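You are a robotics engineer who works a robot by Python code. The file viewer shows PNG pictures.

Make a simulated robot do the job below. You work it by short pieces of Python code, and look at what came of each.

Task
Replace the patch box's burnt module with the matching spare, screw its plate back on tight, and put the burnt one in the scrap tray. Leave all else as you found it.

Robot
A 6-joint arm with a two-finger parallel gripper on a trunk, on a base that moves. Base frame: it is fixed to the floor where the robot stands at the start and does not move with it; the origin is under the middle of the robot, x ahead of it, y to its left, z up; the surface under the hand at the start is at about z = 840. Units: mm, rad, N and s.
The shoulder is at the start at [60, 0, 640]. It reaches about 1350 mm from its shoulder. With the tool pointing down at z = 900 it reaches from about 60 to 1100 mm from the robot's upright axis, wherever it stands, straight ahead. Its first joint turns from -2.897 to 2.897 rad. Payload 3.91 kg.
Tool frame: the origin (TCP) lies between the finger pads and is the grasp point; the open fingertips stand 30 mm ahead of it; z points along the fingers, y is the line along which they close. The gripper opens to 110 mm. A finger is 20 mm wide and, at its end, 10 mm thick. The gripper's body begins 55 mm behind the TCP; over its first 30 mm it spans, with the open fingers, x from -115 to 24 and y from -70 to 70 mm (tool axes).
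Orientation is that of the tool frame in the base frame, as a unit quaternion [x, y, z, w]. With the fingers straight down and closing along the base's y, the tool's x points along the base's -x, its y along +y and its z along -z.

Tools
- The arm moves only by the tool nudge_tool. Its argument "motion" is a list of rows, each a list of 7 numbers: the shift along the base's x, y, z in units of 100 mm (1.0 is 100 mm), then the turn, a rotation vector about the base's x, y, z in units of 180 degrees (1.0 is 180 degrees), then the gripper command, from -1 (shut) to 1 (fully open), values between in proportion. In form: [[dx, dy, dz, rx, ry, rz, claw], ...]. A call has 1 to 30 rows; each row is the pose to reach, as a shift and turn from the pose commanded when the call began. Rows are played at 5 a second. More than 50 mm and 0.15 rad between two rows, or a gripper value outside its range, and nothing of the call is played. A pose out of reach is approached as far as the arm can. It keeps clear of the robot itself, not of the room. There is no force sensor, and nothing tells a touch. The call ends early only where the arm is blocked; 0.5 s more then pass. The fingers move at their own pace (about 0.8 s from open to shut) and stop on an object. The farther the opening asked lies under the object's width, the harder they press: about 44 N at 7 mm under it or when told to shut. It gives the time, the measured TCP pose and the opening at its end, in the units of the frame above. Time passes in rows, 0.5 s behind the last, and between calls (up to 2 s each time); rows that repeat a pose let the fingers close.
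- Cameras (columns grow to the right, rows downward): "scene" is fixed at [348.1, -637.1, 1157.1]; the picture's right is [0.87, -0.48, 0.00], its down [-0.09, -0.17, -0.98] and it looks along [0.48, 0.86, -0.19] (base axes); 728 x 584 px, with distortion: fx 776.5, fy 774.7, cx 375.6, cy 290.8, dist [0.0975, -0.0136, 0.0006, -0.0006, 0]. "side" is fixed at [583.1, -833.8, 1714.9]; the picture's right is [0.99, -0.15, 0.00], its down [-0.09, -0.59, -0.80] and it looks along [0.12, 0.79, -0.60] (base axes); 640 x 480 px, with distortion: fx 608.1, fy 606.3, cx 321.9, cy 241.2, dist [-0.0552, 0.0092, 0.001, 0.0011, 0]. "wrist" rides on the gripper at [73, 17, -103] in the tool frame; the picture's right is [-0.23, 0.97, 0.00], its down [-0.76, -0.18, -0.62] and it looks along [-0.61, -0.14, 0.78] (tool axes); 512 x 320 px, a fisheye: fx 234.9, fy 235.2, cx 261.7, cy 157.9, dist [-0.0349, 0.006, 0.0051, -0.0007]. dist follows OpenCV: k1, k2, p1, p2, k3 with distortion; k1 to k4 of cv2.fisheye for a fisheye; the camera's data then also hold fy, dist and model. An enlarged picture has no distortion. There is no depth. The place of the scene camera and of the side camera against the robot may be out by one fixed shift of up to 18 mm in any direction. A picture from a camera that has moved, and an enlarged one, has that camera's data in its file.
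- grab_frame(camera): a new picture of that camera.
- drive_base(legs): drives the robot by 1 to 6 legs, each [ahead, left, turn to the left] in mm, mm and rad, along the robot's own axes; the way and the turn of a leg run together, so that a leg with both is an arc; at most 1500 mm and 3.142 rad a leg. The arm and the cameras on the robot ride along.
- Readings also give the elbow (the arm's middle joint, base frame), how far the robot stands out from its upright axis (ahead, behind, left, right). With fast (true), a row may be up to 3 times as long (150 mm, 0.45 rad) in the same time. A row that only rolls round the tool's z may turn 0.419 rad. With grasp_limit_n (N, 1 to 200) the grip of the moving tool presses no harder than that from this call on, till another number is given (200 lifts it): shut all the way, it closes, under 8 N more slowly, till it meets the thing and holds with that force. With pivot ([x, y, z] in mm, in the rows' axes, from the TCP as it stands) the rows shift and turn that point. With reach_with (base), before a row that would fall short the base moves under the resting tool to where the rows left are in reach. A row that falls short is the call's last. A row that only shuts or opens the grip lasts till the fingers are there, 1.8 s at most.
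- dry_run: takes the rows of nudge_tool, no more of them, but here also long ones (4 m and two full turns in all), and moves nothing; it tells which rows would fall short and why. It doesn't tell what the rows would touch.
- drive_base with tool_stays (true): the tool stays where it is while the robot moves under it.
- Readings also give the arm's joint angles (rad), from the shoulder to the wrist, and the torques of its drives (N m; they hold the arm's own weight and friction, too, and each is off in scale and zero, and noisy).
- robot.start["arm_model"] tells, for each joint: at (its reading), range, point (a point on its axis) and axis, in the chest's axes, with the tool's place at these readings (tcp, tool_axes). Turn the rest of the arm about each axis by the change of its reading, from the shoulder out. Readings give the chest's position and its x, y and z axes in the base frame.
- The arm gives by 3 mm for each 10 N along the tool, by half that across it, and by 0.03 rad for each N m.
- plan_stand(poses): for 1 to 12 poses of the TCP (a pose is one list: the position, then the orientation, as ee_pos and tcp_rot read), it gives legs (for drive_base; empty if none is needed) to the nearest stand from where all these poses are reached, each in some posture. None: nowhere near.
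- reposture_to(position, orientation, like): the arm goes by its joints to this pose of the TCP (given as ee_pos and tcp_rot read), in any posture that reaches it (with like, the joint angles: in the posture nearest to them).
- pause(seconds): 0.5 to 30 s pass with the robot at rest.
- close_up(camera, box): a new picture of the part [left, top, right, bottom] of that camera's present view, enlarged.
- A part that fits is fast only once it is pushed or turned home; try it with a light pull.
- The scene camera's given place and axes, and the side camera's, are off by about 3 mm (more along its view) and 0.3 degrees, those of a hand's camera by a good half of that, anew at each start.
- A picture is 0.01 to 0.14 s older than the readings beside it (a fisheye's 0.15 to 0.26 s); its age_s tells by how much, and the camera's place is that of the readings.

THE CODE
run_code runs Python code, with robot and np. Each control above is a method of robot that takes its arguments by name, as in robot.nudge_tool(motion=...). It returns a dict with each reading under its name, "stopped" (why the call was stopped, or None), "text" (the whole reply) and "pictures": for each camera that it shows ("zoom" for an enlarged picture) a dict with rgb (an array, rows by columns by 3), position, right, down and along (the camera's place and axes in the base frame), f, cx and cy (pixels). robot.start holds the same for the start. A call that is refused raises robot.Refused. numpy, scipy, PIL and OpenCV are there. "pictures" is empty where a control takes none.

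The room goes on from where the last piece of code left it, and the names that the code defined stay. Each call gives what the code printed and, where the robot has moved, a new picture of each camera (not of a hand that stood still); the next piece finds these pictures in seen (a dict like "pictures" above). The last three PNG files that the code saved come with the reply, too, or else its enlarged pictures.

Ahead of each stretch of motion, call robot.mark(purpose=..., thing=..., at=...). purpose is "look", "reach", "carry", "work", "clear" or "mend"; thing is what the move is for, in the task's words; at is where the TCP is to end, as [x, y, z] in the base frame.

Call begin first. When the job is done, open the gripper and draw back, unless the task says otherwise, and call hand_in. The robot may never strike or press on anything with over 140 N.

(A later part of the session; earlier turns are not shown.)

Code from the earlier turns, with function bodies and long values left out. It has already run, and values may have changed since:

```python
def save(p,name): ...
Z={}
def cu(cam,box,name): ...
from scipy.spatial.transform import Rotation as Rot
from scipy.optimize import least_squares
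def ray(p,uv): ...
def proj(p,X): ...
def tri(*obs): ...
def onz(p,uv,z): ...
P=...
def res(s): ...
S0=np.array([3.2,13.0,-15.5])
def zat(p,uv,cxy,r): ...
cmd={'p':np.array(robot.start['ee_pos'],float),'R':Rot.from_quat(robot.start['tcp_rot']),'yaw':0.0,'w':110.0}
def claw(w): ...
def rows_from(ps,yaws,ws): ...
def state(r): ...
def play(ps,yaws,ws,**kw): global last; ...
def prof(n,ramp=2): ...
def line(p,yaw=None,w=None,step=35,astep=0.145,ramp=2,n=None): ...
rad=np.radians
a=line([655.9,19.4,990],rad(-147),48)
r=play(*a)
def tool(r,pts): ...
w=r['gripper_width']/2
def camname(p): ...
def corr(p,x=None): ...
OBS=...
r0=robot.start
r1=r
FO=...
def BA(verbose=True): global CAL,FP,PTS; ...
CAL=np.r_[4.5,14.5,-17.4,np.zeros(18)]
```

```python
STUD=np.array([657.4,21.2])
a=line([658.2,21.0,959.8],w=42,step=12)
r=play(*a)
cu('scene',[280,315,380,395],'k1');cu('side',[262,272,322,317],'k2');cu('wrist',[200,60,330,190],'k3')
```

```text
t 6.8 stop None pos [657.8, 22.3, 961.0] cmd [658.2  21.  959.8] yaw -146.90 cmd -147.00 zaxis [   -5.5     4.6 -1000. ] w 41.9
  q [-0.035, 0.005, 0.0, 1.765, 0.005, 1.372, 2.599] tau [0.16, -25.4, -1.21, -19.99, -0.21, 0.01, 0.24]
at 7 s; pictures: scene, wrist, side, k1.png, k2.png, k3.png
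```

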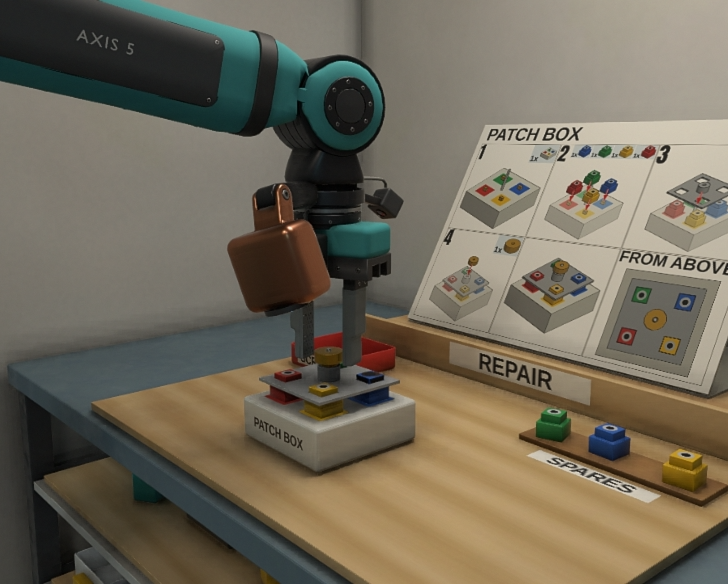

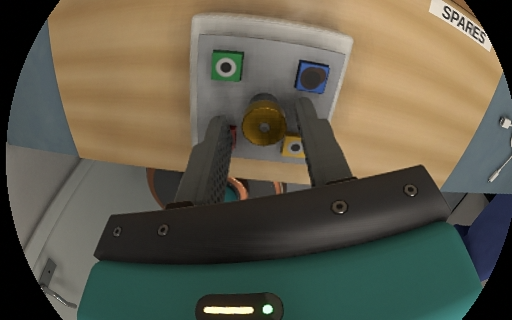

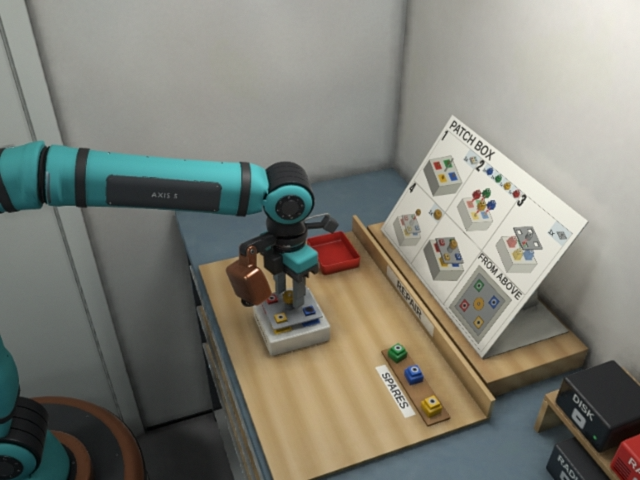

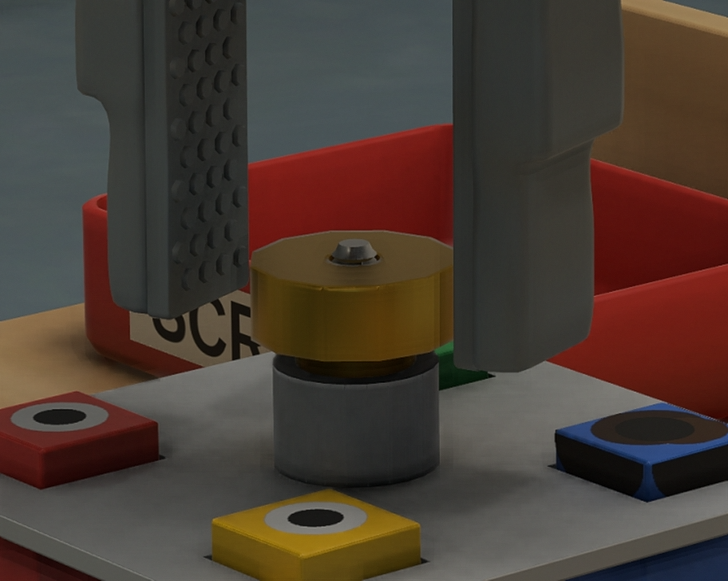

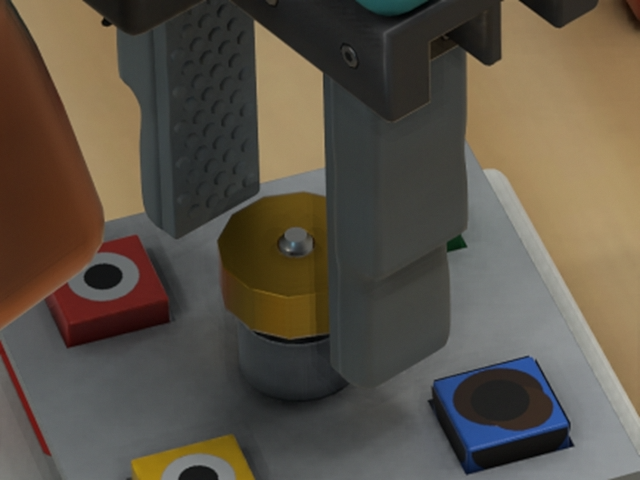

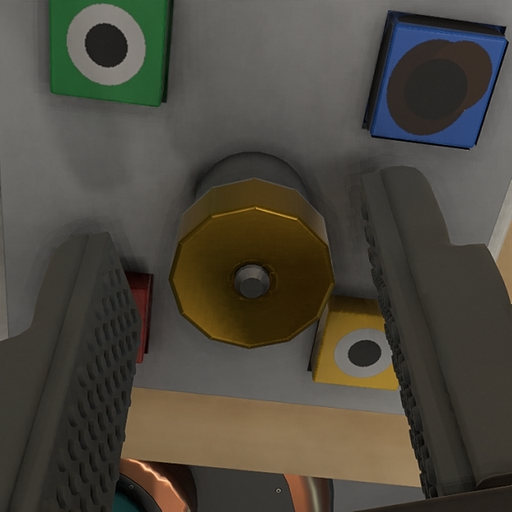

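```python
r2=r
OBS['tip']+=[('k1',(353,243)),('k2',(296,234)),('k3',(252,286))]
OBS['grn']+=[('k3',(106,45))];OBS['yel']+=[('k3',(365,353)),('k1',(316,517))];OBS['red']+=[('k1',(59,416)),('k2',(103,276))]
FO+=[(r2,-1,-1,'k1',(168,319)),(r2,1,-1,'k1',(248,285)),(r2,-1,1,'k1',(454,367)),(r2,-1,-1,'k2',(176,239)),(r2,1,-1,'k2',(259,192)),(r2,1,-1,'k3',(108,232)),(r2,1,1,'k3',(362,173))]
BA(False)
def intool(r,X): return Rot.from_quat(r['tcp_rot']).inv().apply(np.array(X)-r['ee_pos'])
print(intool(r2,PTS['tip']), intool(r2,onz(corr(Z['k3']),(252,286),PTS['tip'][2])))
for f in FO[-7:]:
    rr,sx,sy,n,uv=f;T=tool(rr,(sx*(10+FP[0]),sy*(rr['gripper_width']/2+FP[1]),30+FP[2]));print(n,proj(corr(Z[n]),T)-uv)
print(tool(r2,(0,0,24)))
```

```text
cost 59.08606801741847 n 183
[[  6.94  12.47 -11.32]
 [  0.65   1.96  -1.74]
 [ -4.98  -4.71   0.83]
 [ -0.34  -1.42   1.25]
 [ -2.8   -1.3   -3.44]
 [  0.21  -1.3    3.18]
 [ -4.77  -1.74   4.51]] [-0.47  0.88 -0.96] [[ 0.04 -0.04 -0.36]
 [-0.13  0.03 -0.14]
 [-0.41  0.18  0.24]]
red [624.26  42.47 919.24]
yel [636.24 -11.88 919.39]
grn [678.66  54.07 919.29]
tip [657.59  21.31 943.65]
c_red [600.79  57.03 914.07]
c_yel [621.55 -34.68 913.36]
c_blue [714.19 -15.07 913.38]
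c_grn [693.83  77.5  913.78]
sg [842.68 -85.63 882.84]
sb [ 858.89 -140.63  882.74]
sy [ 869.34 -212.14  882.85]
[-0.68  0.83 17.35] [-0.98  1.42 17.34]
k1 [4.28 2.67]
k1 [2.68 1.02]
k1 [4.83 2.61]
k2 [2.47 1.4 ]
k2 [2.92 1.16]
k3 [-2.38 -5.91]
k3 [-4.27 -2.92]
[657.67  22.41 937.  ]
at 7 s; pictures: none, as the robot has not moved
```

```python
robot.mark(purpose='work',thing='thumb nut of the plate (unscrew)',at=[657.6,21.3,961])
p=np.array([658.1,20.3,959.8]);y0=cmd['yaw']
r=play([p]*6,[y0,y0,y0,y0+rad(4),y0+rad(11),y0+rad(20)],[30,0,0,0,0,0])
cu('scene',[230,320,430,480],'m1');cu('side',[240,265,350,365],'m2');cu('wrist',[200,60,330,190],'m3')
```

```text
t 9.1 stop None pos [656.4, 22.4, 962.1] cmd [658.1  20.3 959.8] yaw -127.18 cmd -127.00 zaxis [   -1.8    -0.9 -1000. ] w 25.3
  q [-0.035, 0.003, 0.0, 1.768, 0.0, 1.37, 2.255] tau [1.32, -24.51, -0.31, -19.64, -0.54, 0.58, 0.16]
at 9 s; pictures: scene, wrist, side, m1.png, m2.png, m3.png
```

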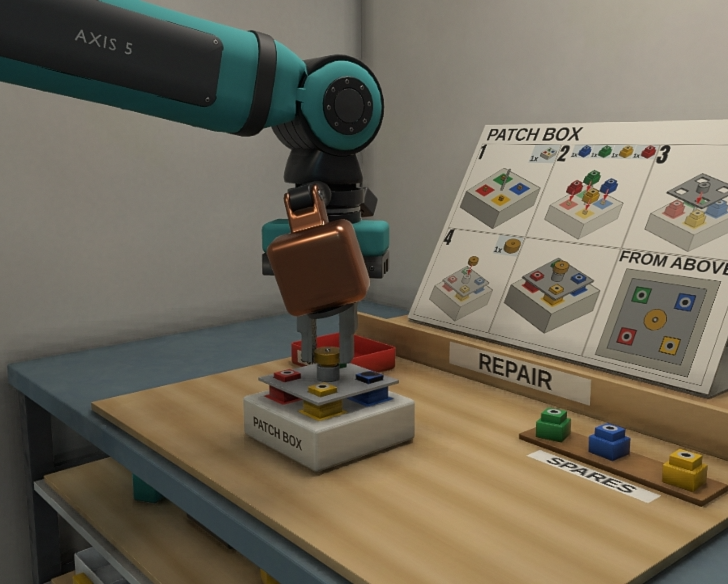

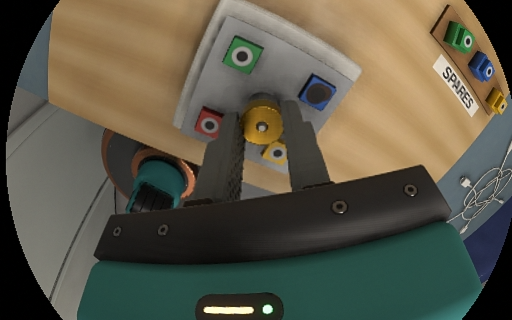

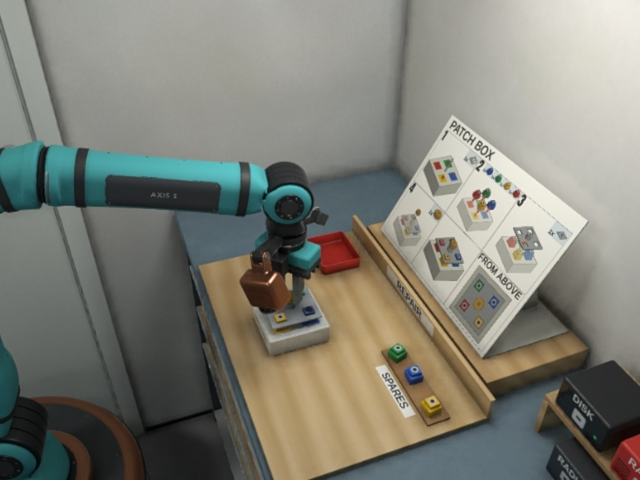

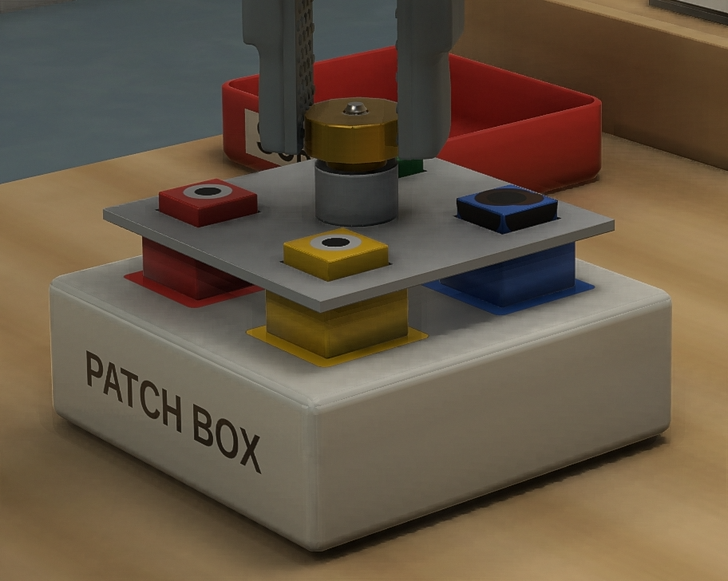

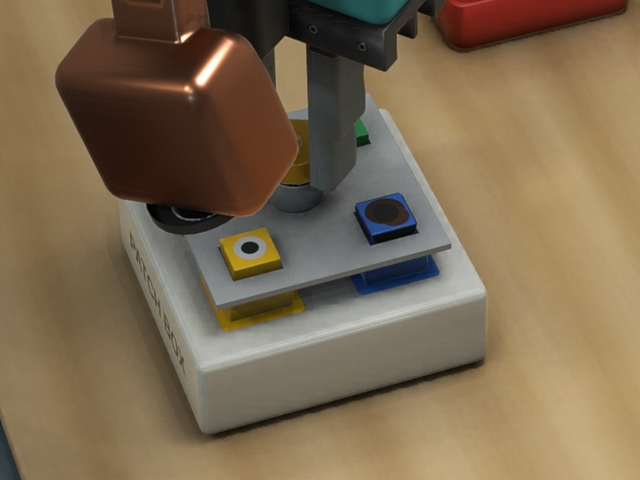

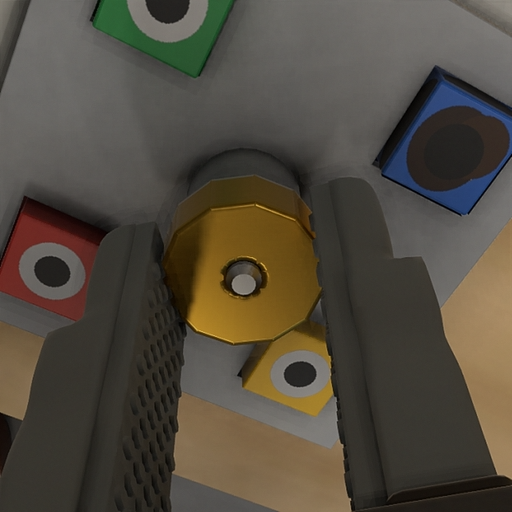

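```python
a=line(cmd['p'],rad(168),0,astep=0.38)
print(len(a[0]),robot.dry_run(motion=rows_from(*a))['text'])
r=play(*a)
cu('scene',[300,338,360,386],'m4');cu('scene',[230,320,430,480],'m5');cu('wrist',[200,60,330,190],'m6')
```

```text
16 every row is in reach
t 12.9 stop None pos [656.8, 22.3, 961.9] cmd [658.1  20.3 959.8] yaw 168.06 cmd 168.00 zaxis [   -5.3     6.6 -1000. ] w 25.3
  q [-0.033, 0.005, 0.0, 1.766, 0.007, 1.372, -2.901] tau [2.0, -23.74, 0.3, -21.39, -0.57, -0.55, 0.13]
at 13 s; pictures: scene, wrist, side, m4.png, m5.png, m6.png
```

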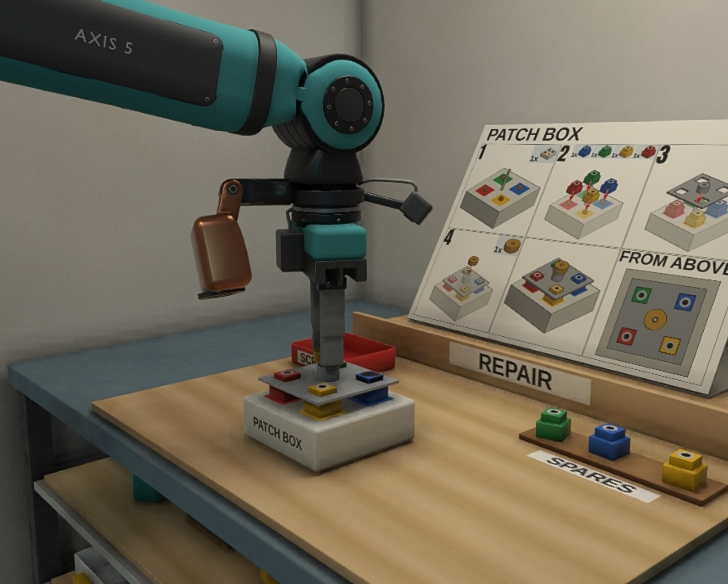

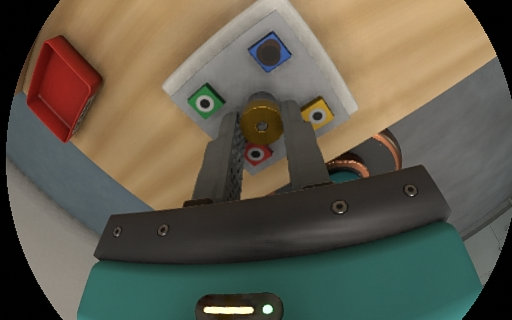

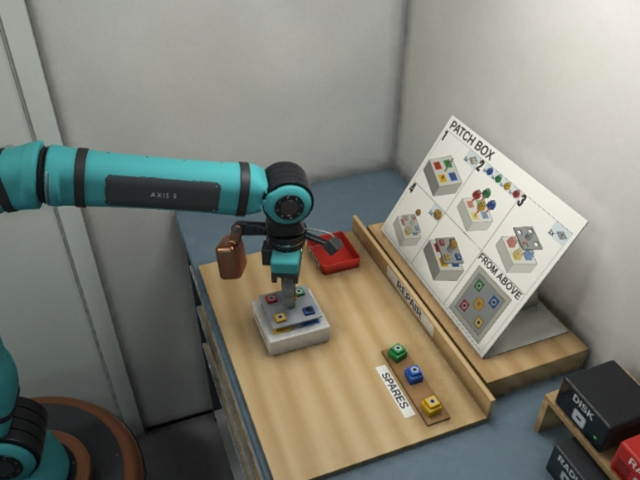

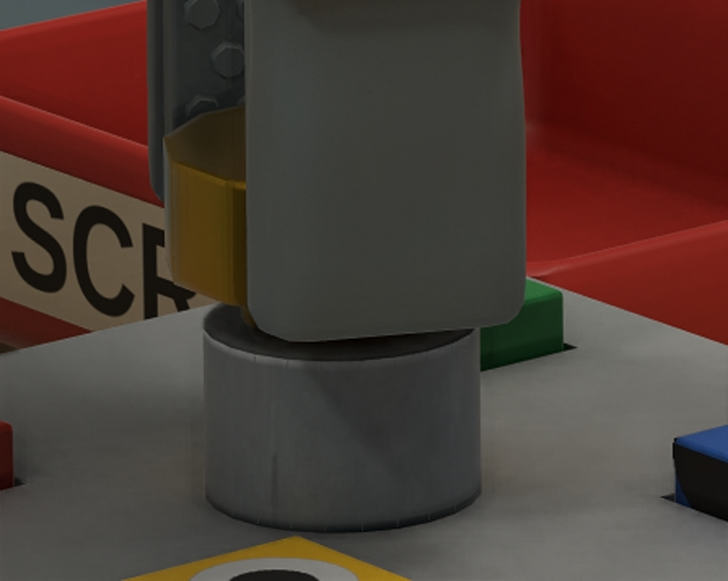

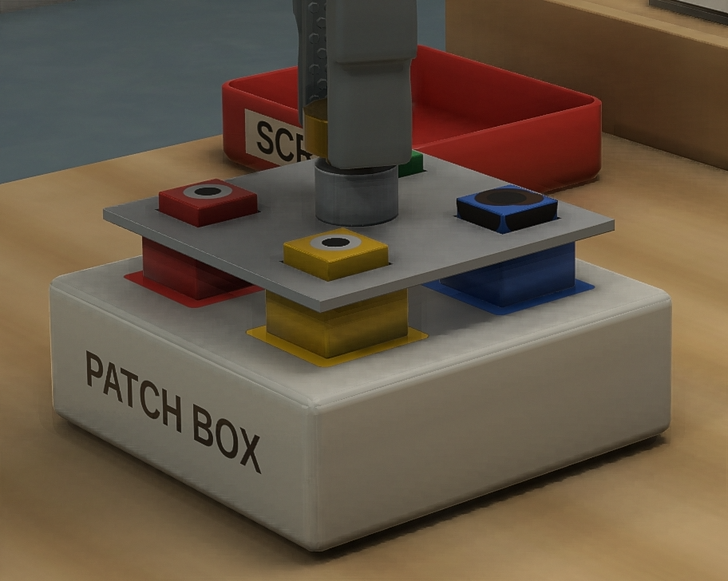

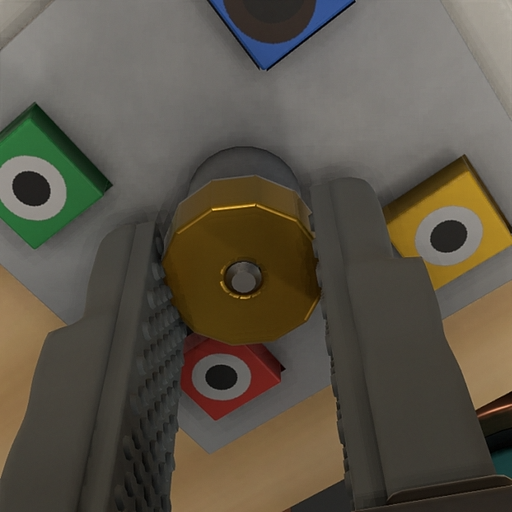

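```python
def nutz(p,uv,c,R=14.0):
    o,d=ray(corr(p),uv)
    # intersection with cylinder radius R (front)
    oc=o[:2]-c;A=d[:2]@d[:2];B=2*oc@d[:2];Cc=oc@oc-R*R
    t=(-B-np.sqrt(max(B*B-4*A*Cc,0)))/(2*A);X=o+t*d
    return X[2],np.degrees(np.arctan2(X[1]-c[1],X[0]-c[0]))%30
c0=PTS['tip'][:2]
print('before',[nutz(Z['n1'],uv,c0) for uv in [(218,187),(295,200),(392,199)]],[nutz(Z['n1'],uv,c0) for uv in [(222,310),(297,324)]])
c1=c0+np.array([-0.6,0.45])
print('now',[nutz(Z['m4'],uv,c1) for uv in [(171,160),(226,180),(173,283),(226,303)]])
cu('scene',[305,345,335,369],'m7');cu('wrist',[240,105,286,151],'m8')
```

```text
before [(np.float64(941.6870255002641), np.float64(18.759533075485024)), (np.float64(941.5895523322655), np.float64(17.64694296301812)), (np.float64(941.5878965117979), np.float64(18.528489186317756))] [(np.float64(931.8390263676188), np.float64(19.627505461786996)), (np.float64(931.659657644034), np.float64(17.674166046480224))]
now [(np.float64(942.5687734384293), np.float64(26.304729591090194)), (np.float64(942.5519751686631), np.float64(26.374197996262808)), (np.float64(932.6116221864445), np.float64(26.086553676461108)), (np.float64(932.6427192569439), np.float64(25.51689619949377))]
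at 13 s; pictures: m7.png, m8.png
```

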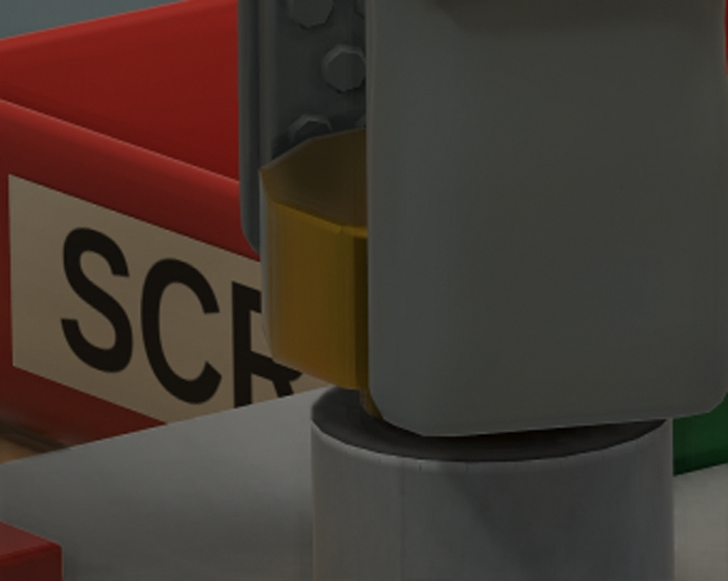

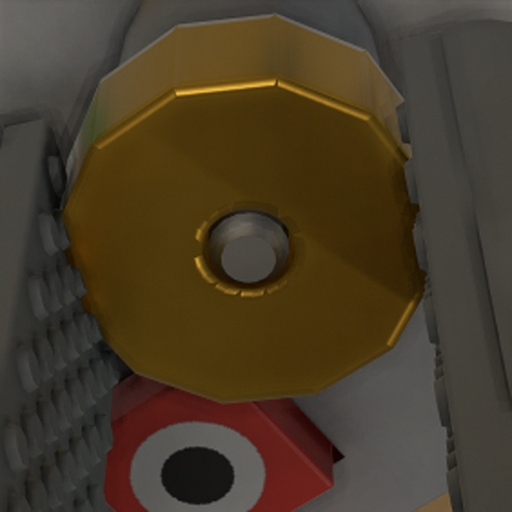

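```python
def cat(*segs):
    return [sum((list(s[i]) for s in segs),[]) for i in range(3)]
class plan:
    # builds rows from several segments, starting at the commanded pose
    def __init__(s): s.save={k:(v.copy() if hasattr(v,'copy') else v) for k,v in cmd.items()}; s.cur=dict(s.save); s.segs=[]
    def go(s,p=None,yaw=None,w=None,**kw):
        cmd.update(s.cur)
        try: seg=line(cmd['p'] if p is None else p,yaw,w,**kw)
        finally: cmd.update(s.save)
        s.cur.update(p=np.array(seg[0][-1]),yaw=seg[1][-1],w=seg[2][-1]);s.segs.append(seg);return s
    def grip(s,w): return s.go(w=w,n=1)
    def rows(s): return cat(*s.segs)
    def run(s,**kw): return play(*s.rows(),**kw)
r=plan().grip(40).go(yaw=rad(-165),astep=0.40).grip(0).run()
cu('scene',[300,338,360,386],'m4')
print(intool(r,np.r_[c1,943]))
```

```text
t 17.6 stop None pos [656.2, 21.2, 961.1] cmd [658.1  20.3 959.8] yaw -165.07 cmd -165.00 zaxis [   -4.2     1.5 -1000. ] w 26.5
  q [-0.035, 0.003, 0.0, 1.768, 0.002, 1.368, 2.916] tau [0.6, -24.66, -0.74, -19.53, -0.3, 0.59, 0.04]
[ 0.98 -0.29 18.1 ]
at 18 s; pictures: scene, wrist, side, m4.png
```

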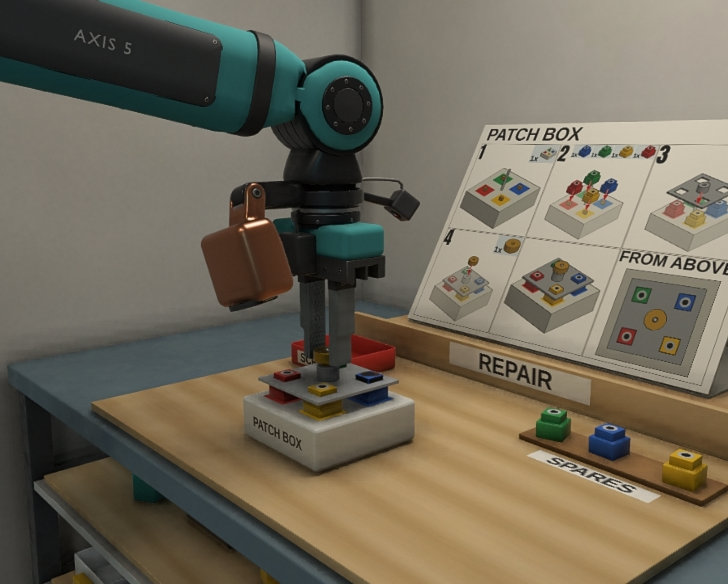

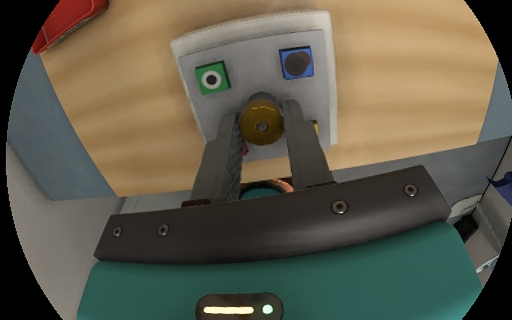

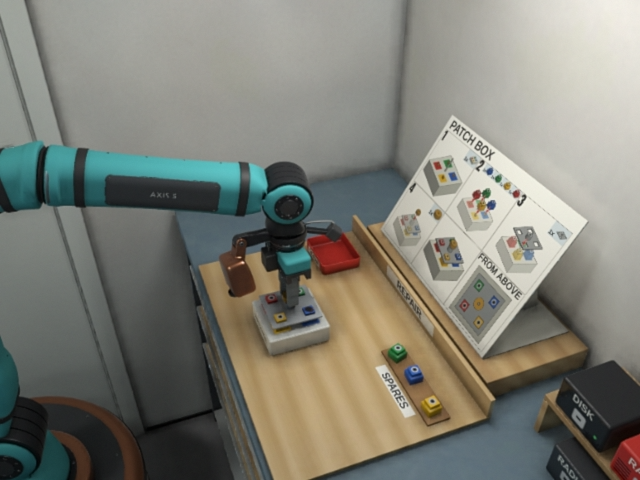

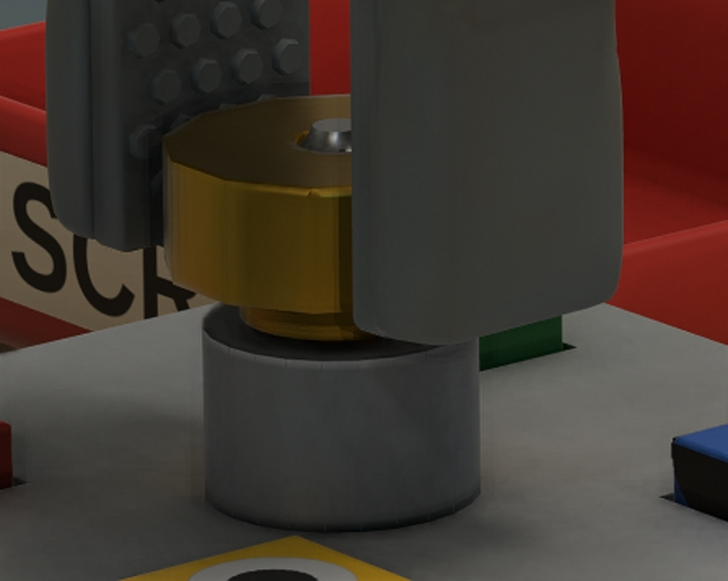

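```python
r=plan().go(cmd['p']+[0,0.4,2.5],yaw=rad(-160),n=1).go(yaw=rad(168),astep=0.40,ramp=1).run()
cu('scene',[300,338,360,386],'m4');cu('scene',[230,320,430,480],'m5');cu('wrist',[240,105,286,151],'m8')
```

```text
t 21.9 stop None pos [656.5, 22.2, 961.2] cmd [658.1  20.7 962.3] yaw 168.29 cmd 168.00 zaxis [   -5.8     2.6 -1000. ] w 26.5
  q [-0.035, 0.003, 0.0, 1.766, 0.003, 1.374, -2.901] tau [0.59, -25.86, -0.37, -23.6, -0.25, -0.79, 0.08]
at 22 s; pictures: scene, wrist, side, m4.png, m5.png, m8.png
```

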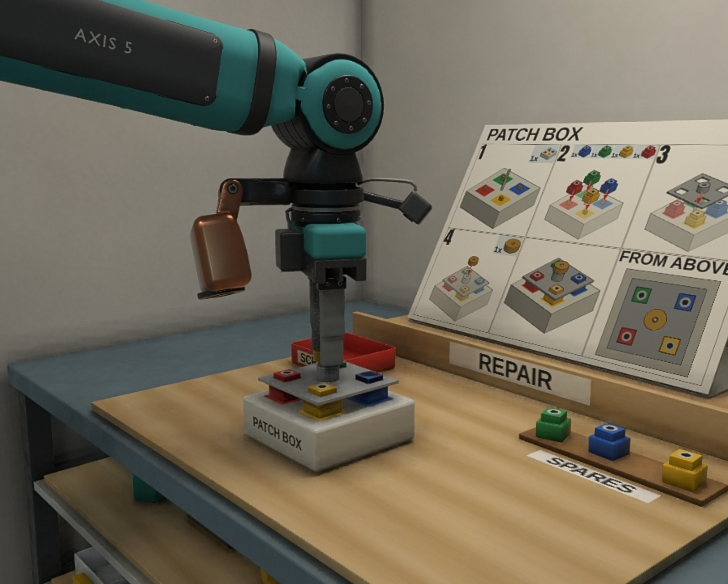

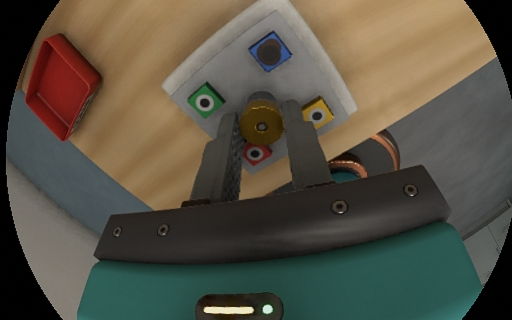

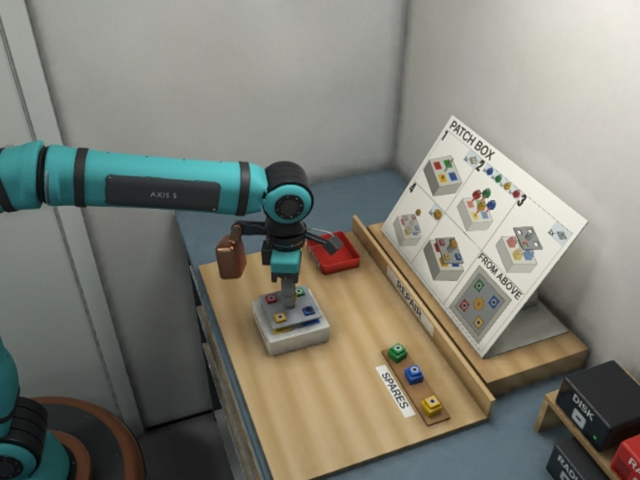

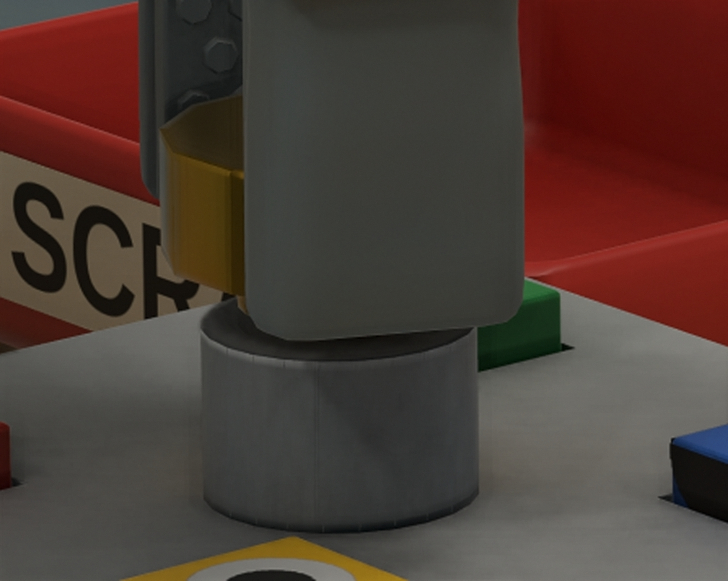

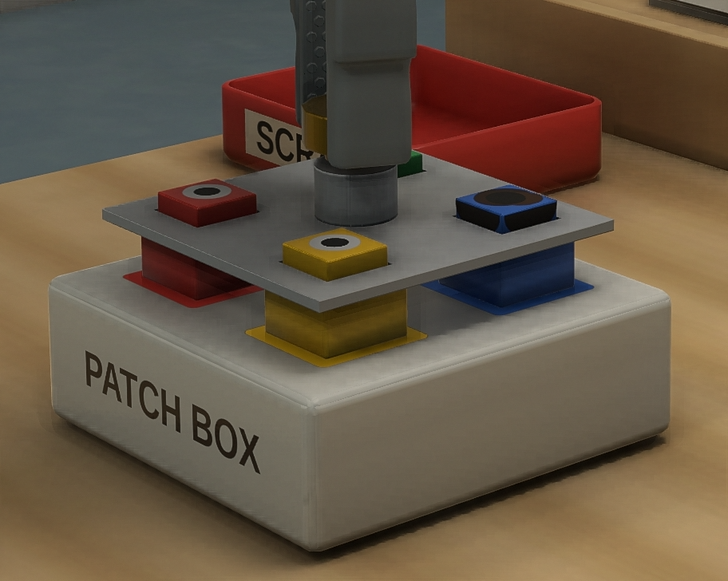

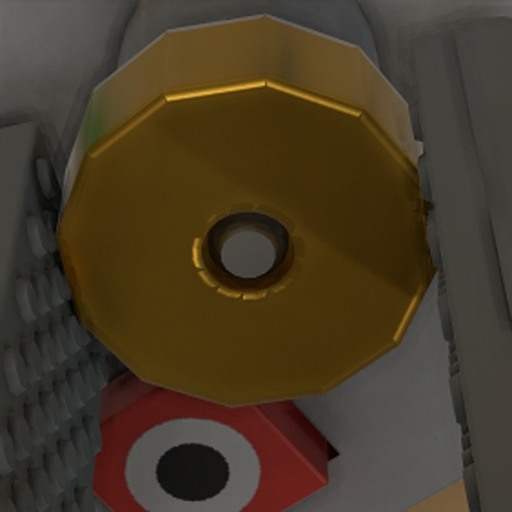

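```python
r=plan().go(cmd['p']+[0,0,2.5],n=1).run()
cu('scene',[300,338,360,386],'m4');cu('scene',[230,320,430,480],'m5')
```

```text
t 22.5 stop None pos [656.3, 21.0, 962.7] cmd [658.1  20.7 964.8] yaw 168.29 cmd 168.00 zaxis [   -5.6     4.6 -1000. ] w 26.5
  q [-0.035, 0.005, 0.0, 1.765, 0.003, 1.375, -2.902] tau [0.72, -32.09, -0.44, -25.94, -0.01, -0.08, 0.16]
at 23 s; pictures: scene, wrist, side, m4.png, m5.png
```

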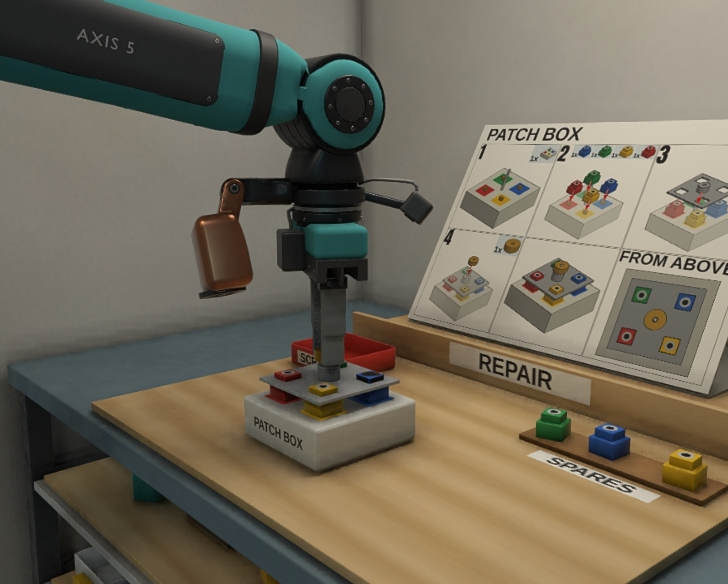

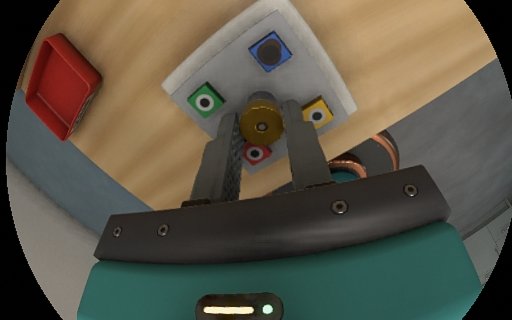

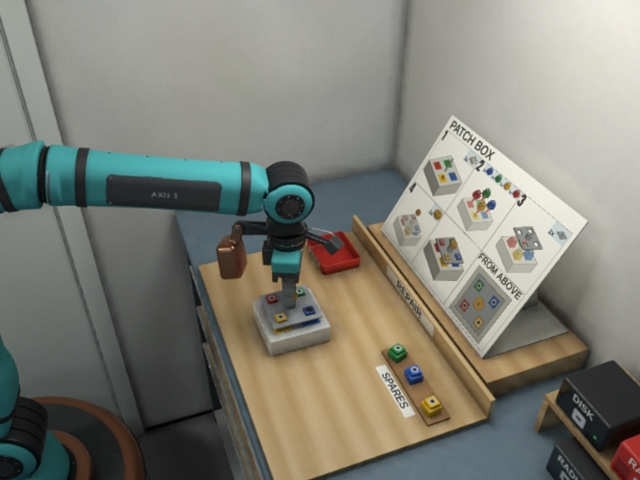

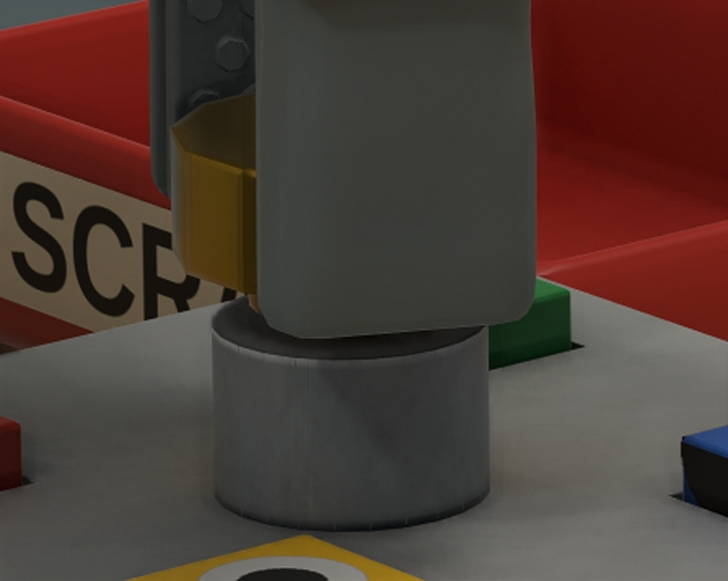

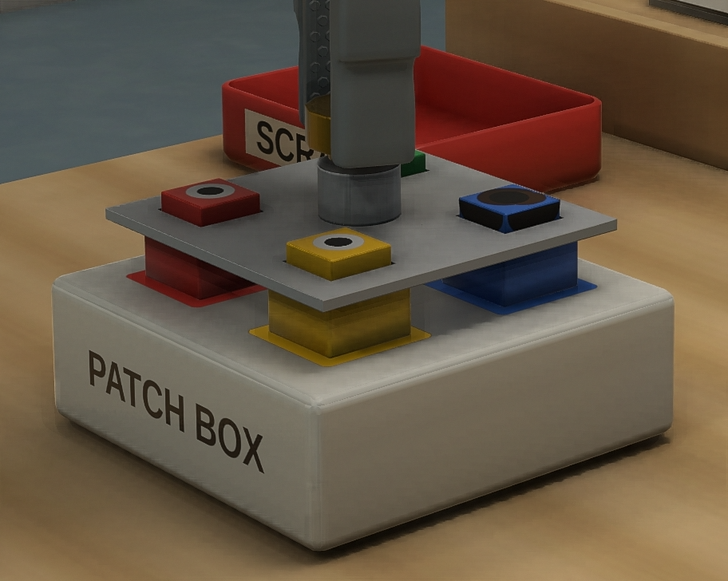

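```python
r=plan().go([658.1,20.9,961.5],w=40,n=1).grip(40).go(yaw=rad(-162),astep=0.40,ramp=1).grip(0).run()
zg=r['ee_pos'][2]
r=plan().go(cmd['p']+[0,0,2.0],yaw=rad(-157),n=1).go(yaw=rad(163),astep=0.40,ramp=1).go(cmd['p']+[0,0,4.5],yaw=rad(168),n=1).run()
cu('scene',[300,338,360,386],'m4');cu('scene',[230,320,430,480],'m5')
```

```text
t 27.0 stop None pos [656.4, 21.7, 963.0] cmd [658.1  20.9 961.5] yaw -162.05 cmd -162.00 zaxis [   -4.     -0.6 -1000. ] w 26.0
  q [-0.037, 0.005, 0.0, 1.765, 0.002, 1.374, 2.866] tau [-0.36, -23.59, -0.77, -20.8, -0.14, -0.81, 0.1]
t 31.0 stop None pos [656.6, 21.5, 964.2] cmd [658.1  20.9 966. ] yaw 168.18 cmd 168.00 zaxis [   -1.2     8.2 -1000. ] w 24.8
  q [-0.035, 0.002, 0.0, 1.765, 0.007, 1.374, -2.901] tau [0.42, -30.02, -0.23, -24.1, -0.34, 0.41, 0.1]
at 31 s; pictures: scene, wrist, side, m4.png, m5.png
```

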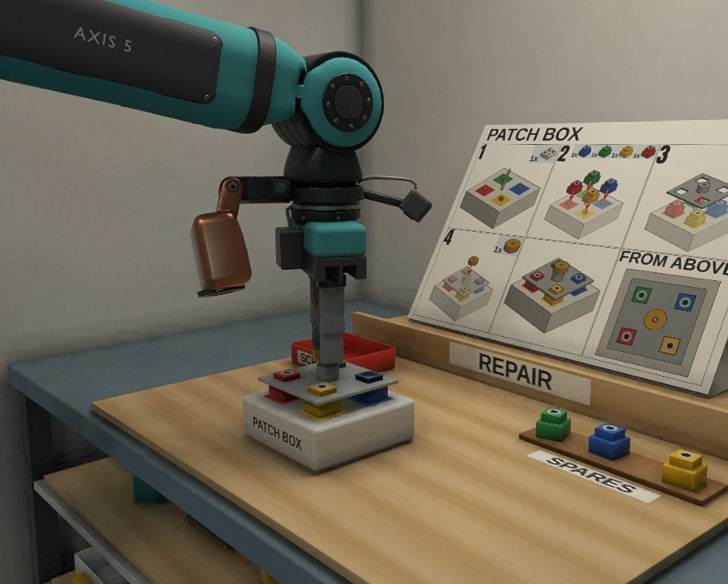

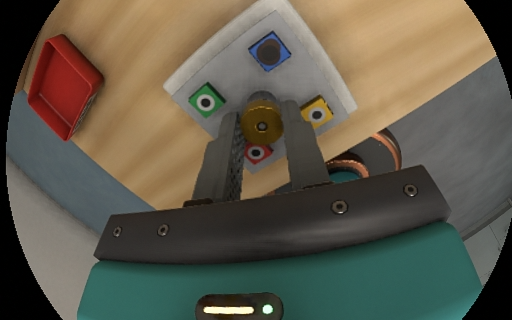

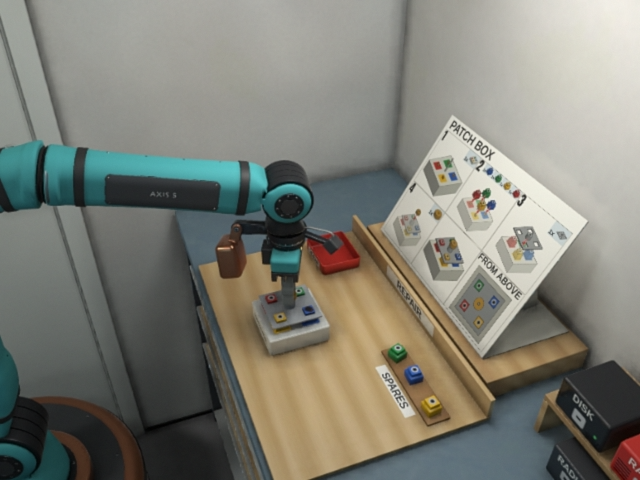

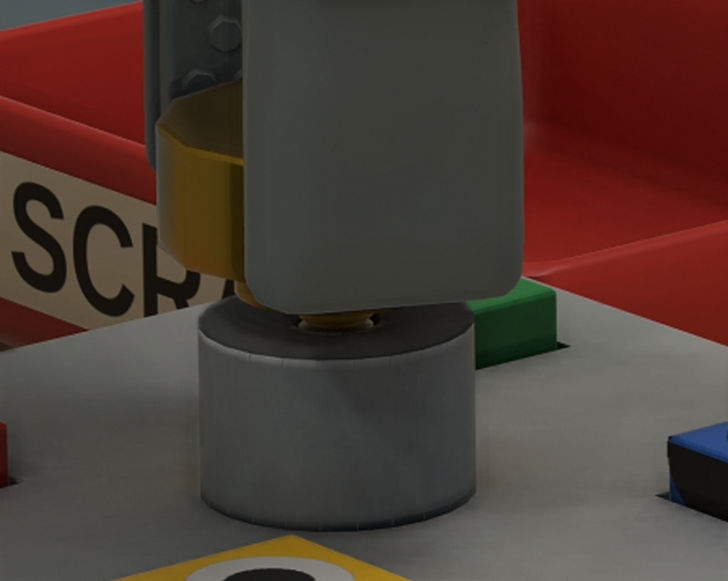

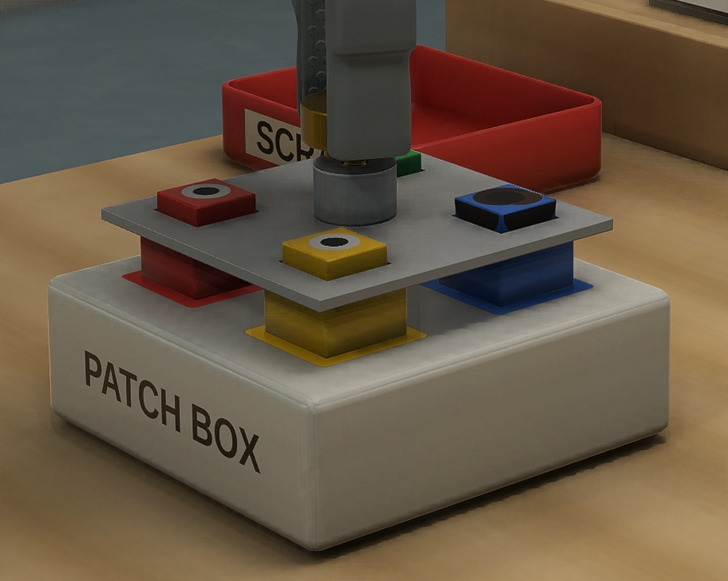

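```python
turned=315+333+330
def stroke(zc):
    global turned
    plan().go([658.1,20.9,zc],w=40,n=1).go(yaw=rad(-162),astep=0.40,ramp=1).grip(0).run()
    p=cmd['p'].copy()
    r=plan().go(p+[0,0,1.5],yaw=rad(-157),n=1).go(yaw=rad(163),astep=0.40,ramp=1).go(p+[0,0,4.5],yaw=rad(168),n=1).run()
    turned+=330
    return r
r=stroke(961.8)
cu('scene',[300,338,360,386],'m4');cu('scene',[230,320,430,480],'m5');cu('wrist',[240,105,286,151],'m8')
```

```text
t 35.2 stop None pos [657.9, 21.4, 962.1] cmd [658.1  20.9 961.8] yaw -162.05 cmd -162.00 zaxis [   -2.     -0.3 -1000. ] w 26.5
  q [-0.037, 0.003, 0.0, 1.765, -0.002, 1.372, 2.864] tau [-0.55, -24.77, -0.48, -20.33, -0.06, -0.07, 0.09]
t 39.2 stop None pos [657.4, 22.3, 964.8] cmd [658.1  20.9 966.3] yaw 167.83 cmd 168.00 zaxis [   -3.6     4.4 -1000. ] w 26.6
  q [-0.037, 0.002, 0.0, 1.763, 0.003, 1.375, -2.894] tau [-1.44, -31.97, -0.9, -27.17, 0.3, -0.26, 0.03]
at 39 s; pictures: scene, wrist, side, m4.png, m5.png, m8.png
```

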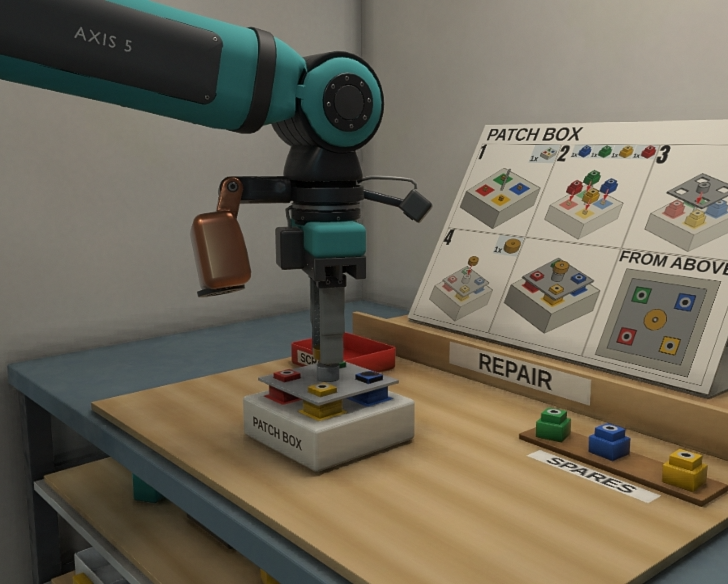

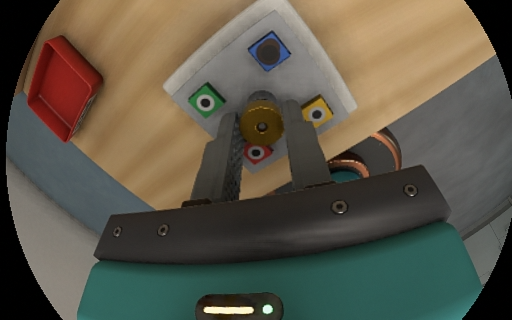

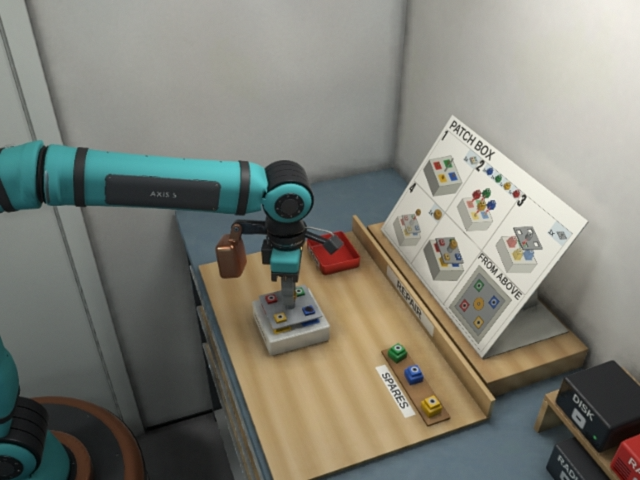

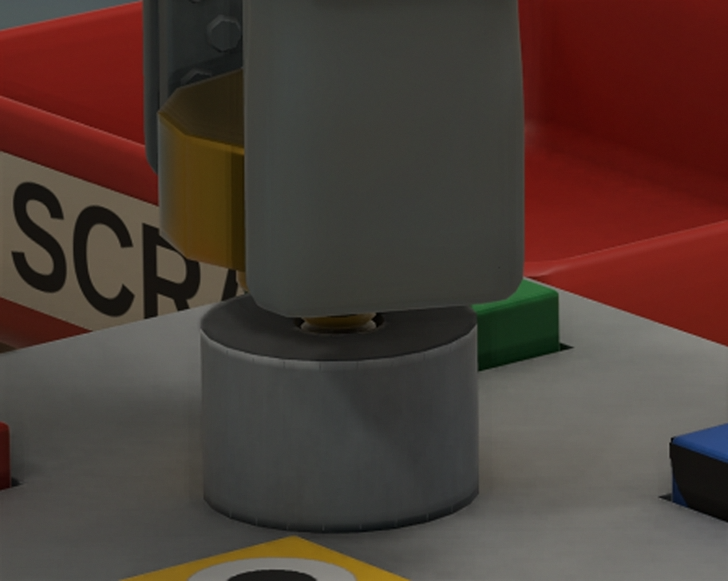

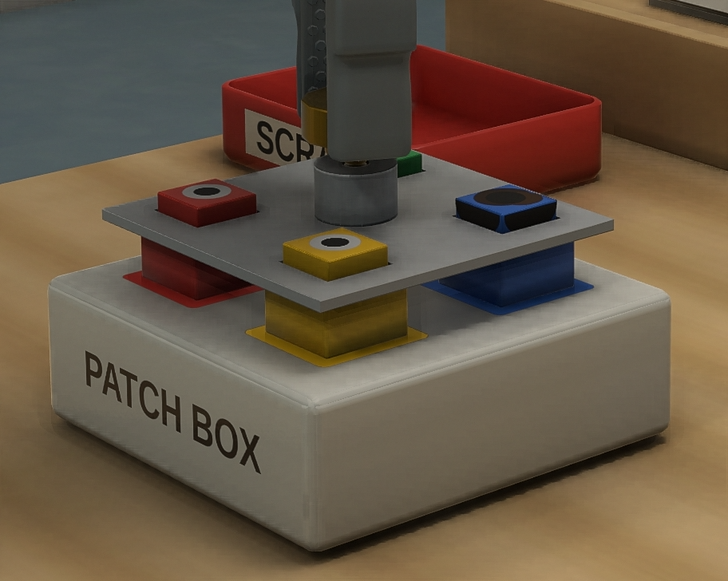

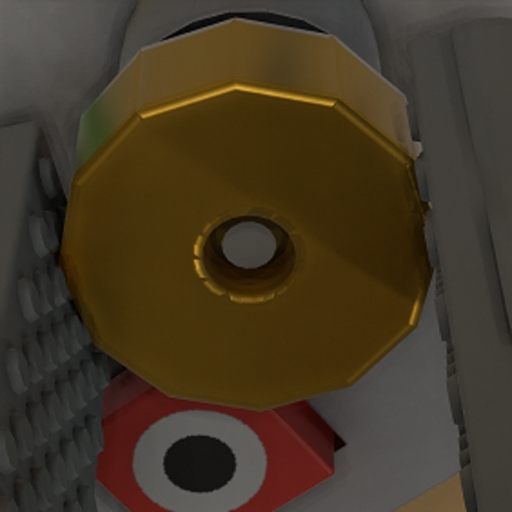

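```python
r=stroke(962.7)
cu('scene',[300,338,360,386],'m4');cu('wrist',[240,105,286,151],'m8')
```

```text
t 43.4 stop None pos [656.5, 19.8, 963.9] cmd [658.1  20.9 962.7] yaw -161.94 cmd -162.00 zaxis [   -3.6    -2.6 -1000. ] w 26.9
  q [-0.037, 0.003, 0.0, 1.763, -0.002, 1.372, 2.864] tau [0.21, -27.34, 0.01, -21.18, -0.32, 0.29, 0.01]
t 47.6 stop None pos [657.0, 20.9, 969.5] cmd [658.1  20.9 967.2] yaw 168.07 cmd 168.00 zaxis [    2.4     3.8 -1000. ] w 26.9
  q [-0.035, 0.0, 0.0, 1.758, 0.005, 1.379, -2.899] tau [0.18, -24.72, -0.6, -21.17, -0.14, -0.01, 0.15]
at 48 s; pictures: scene, wrist, side, m4.png, m8.png
```

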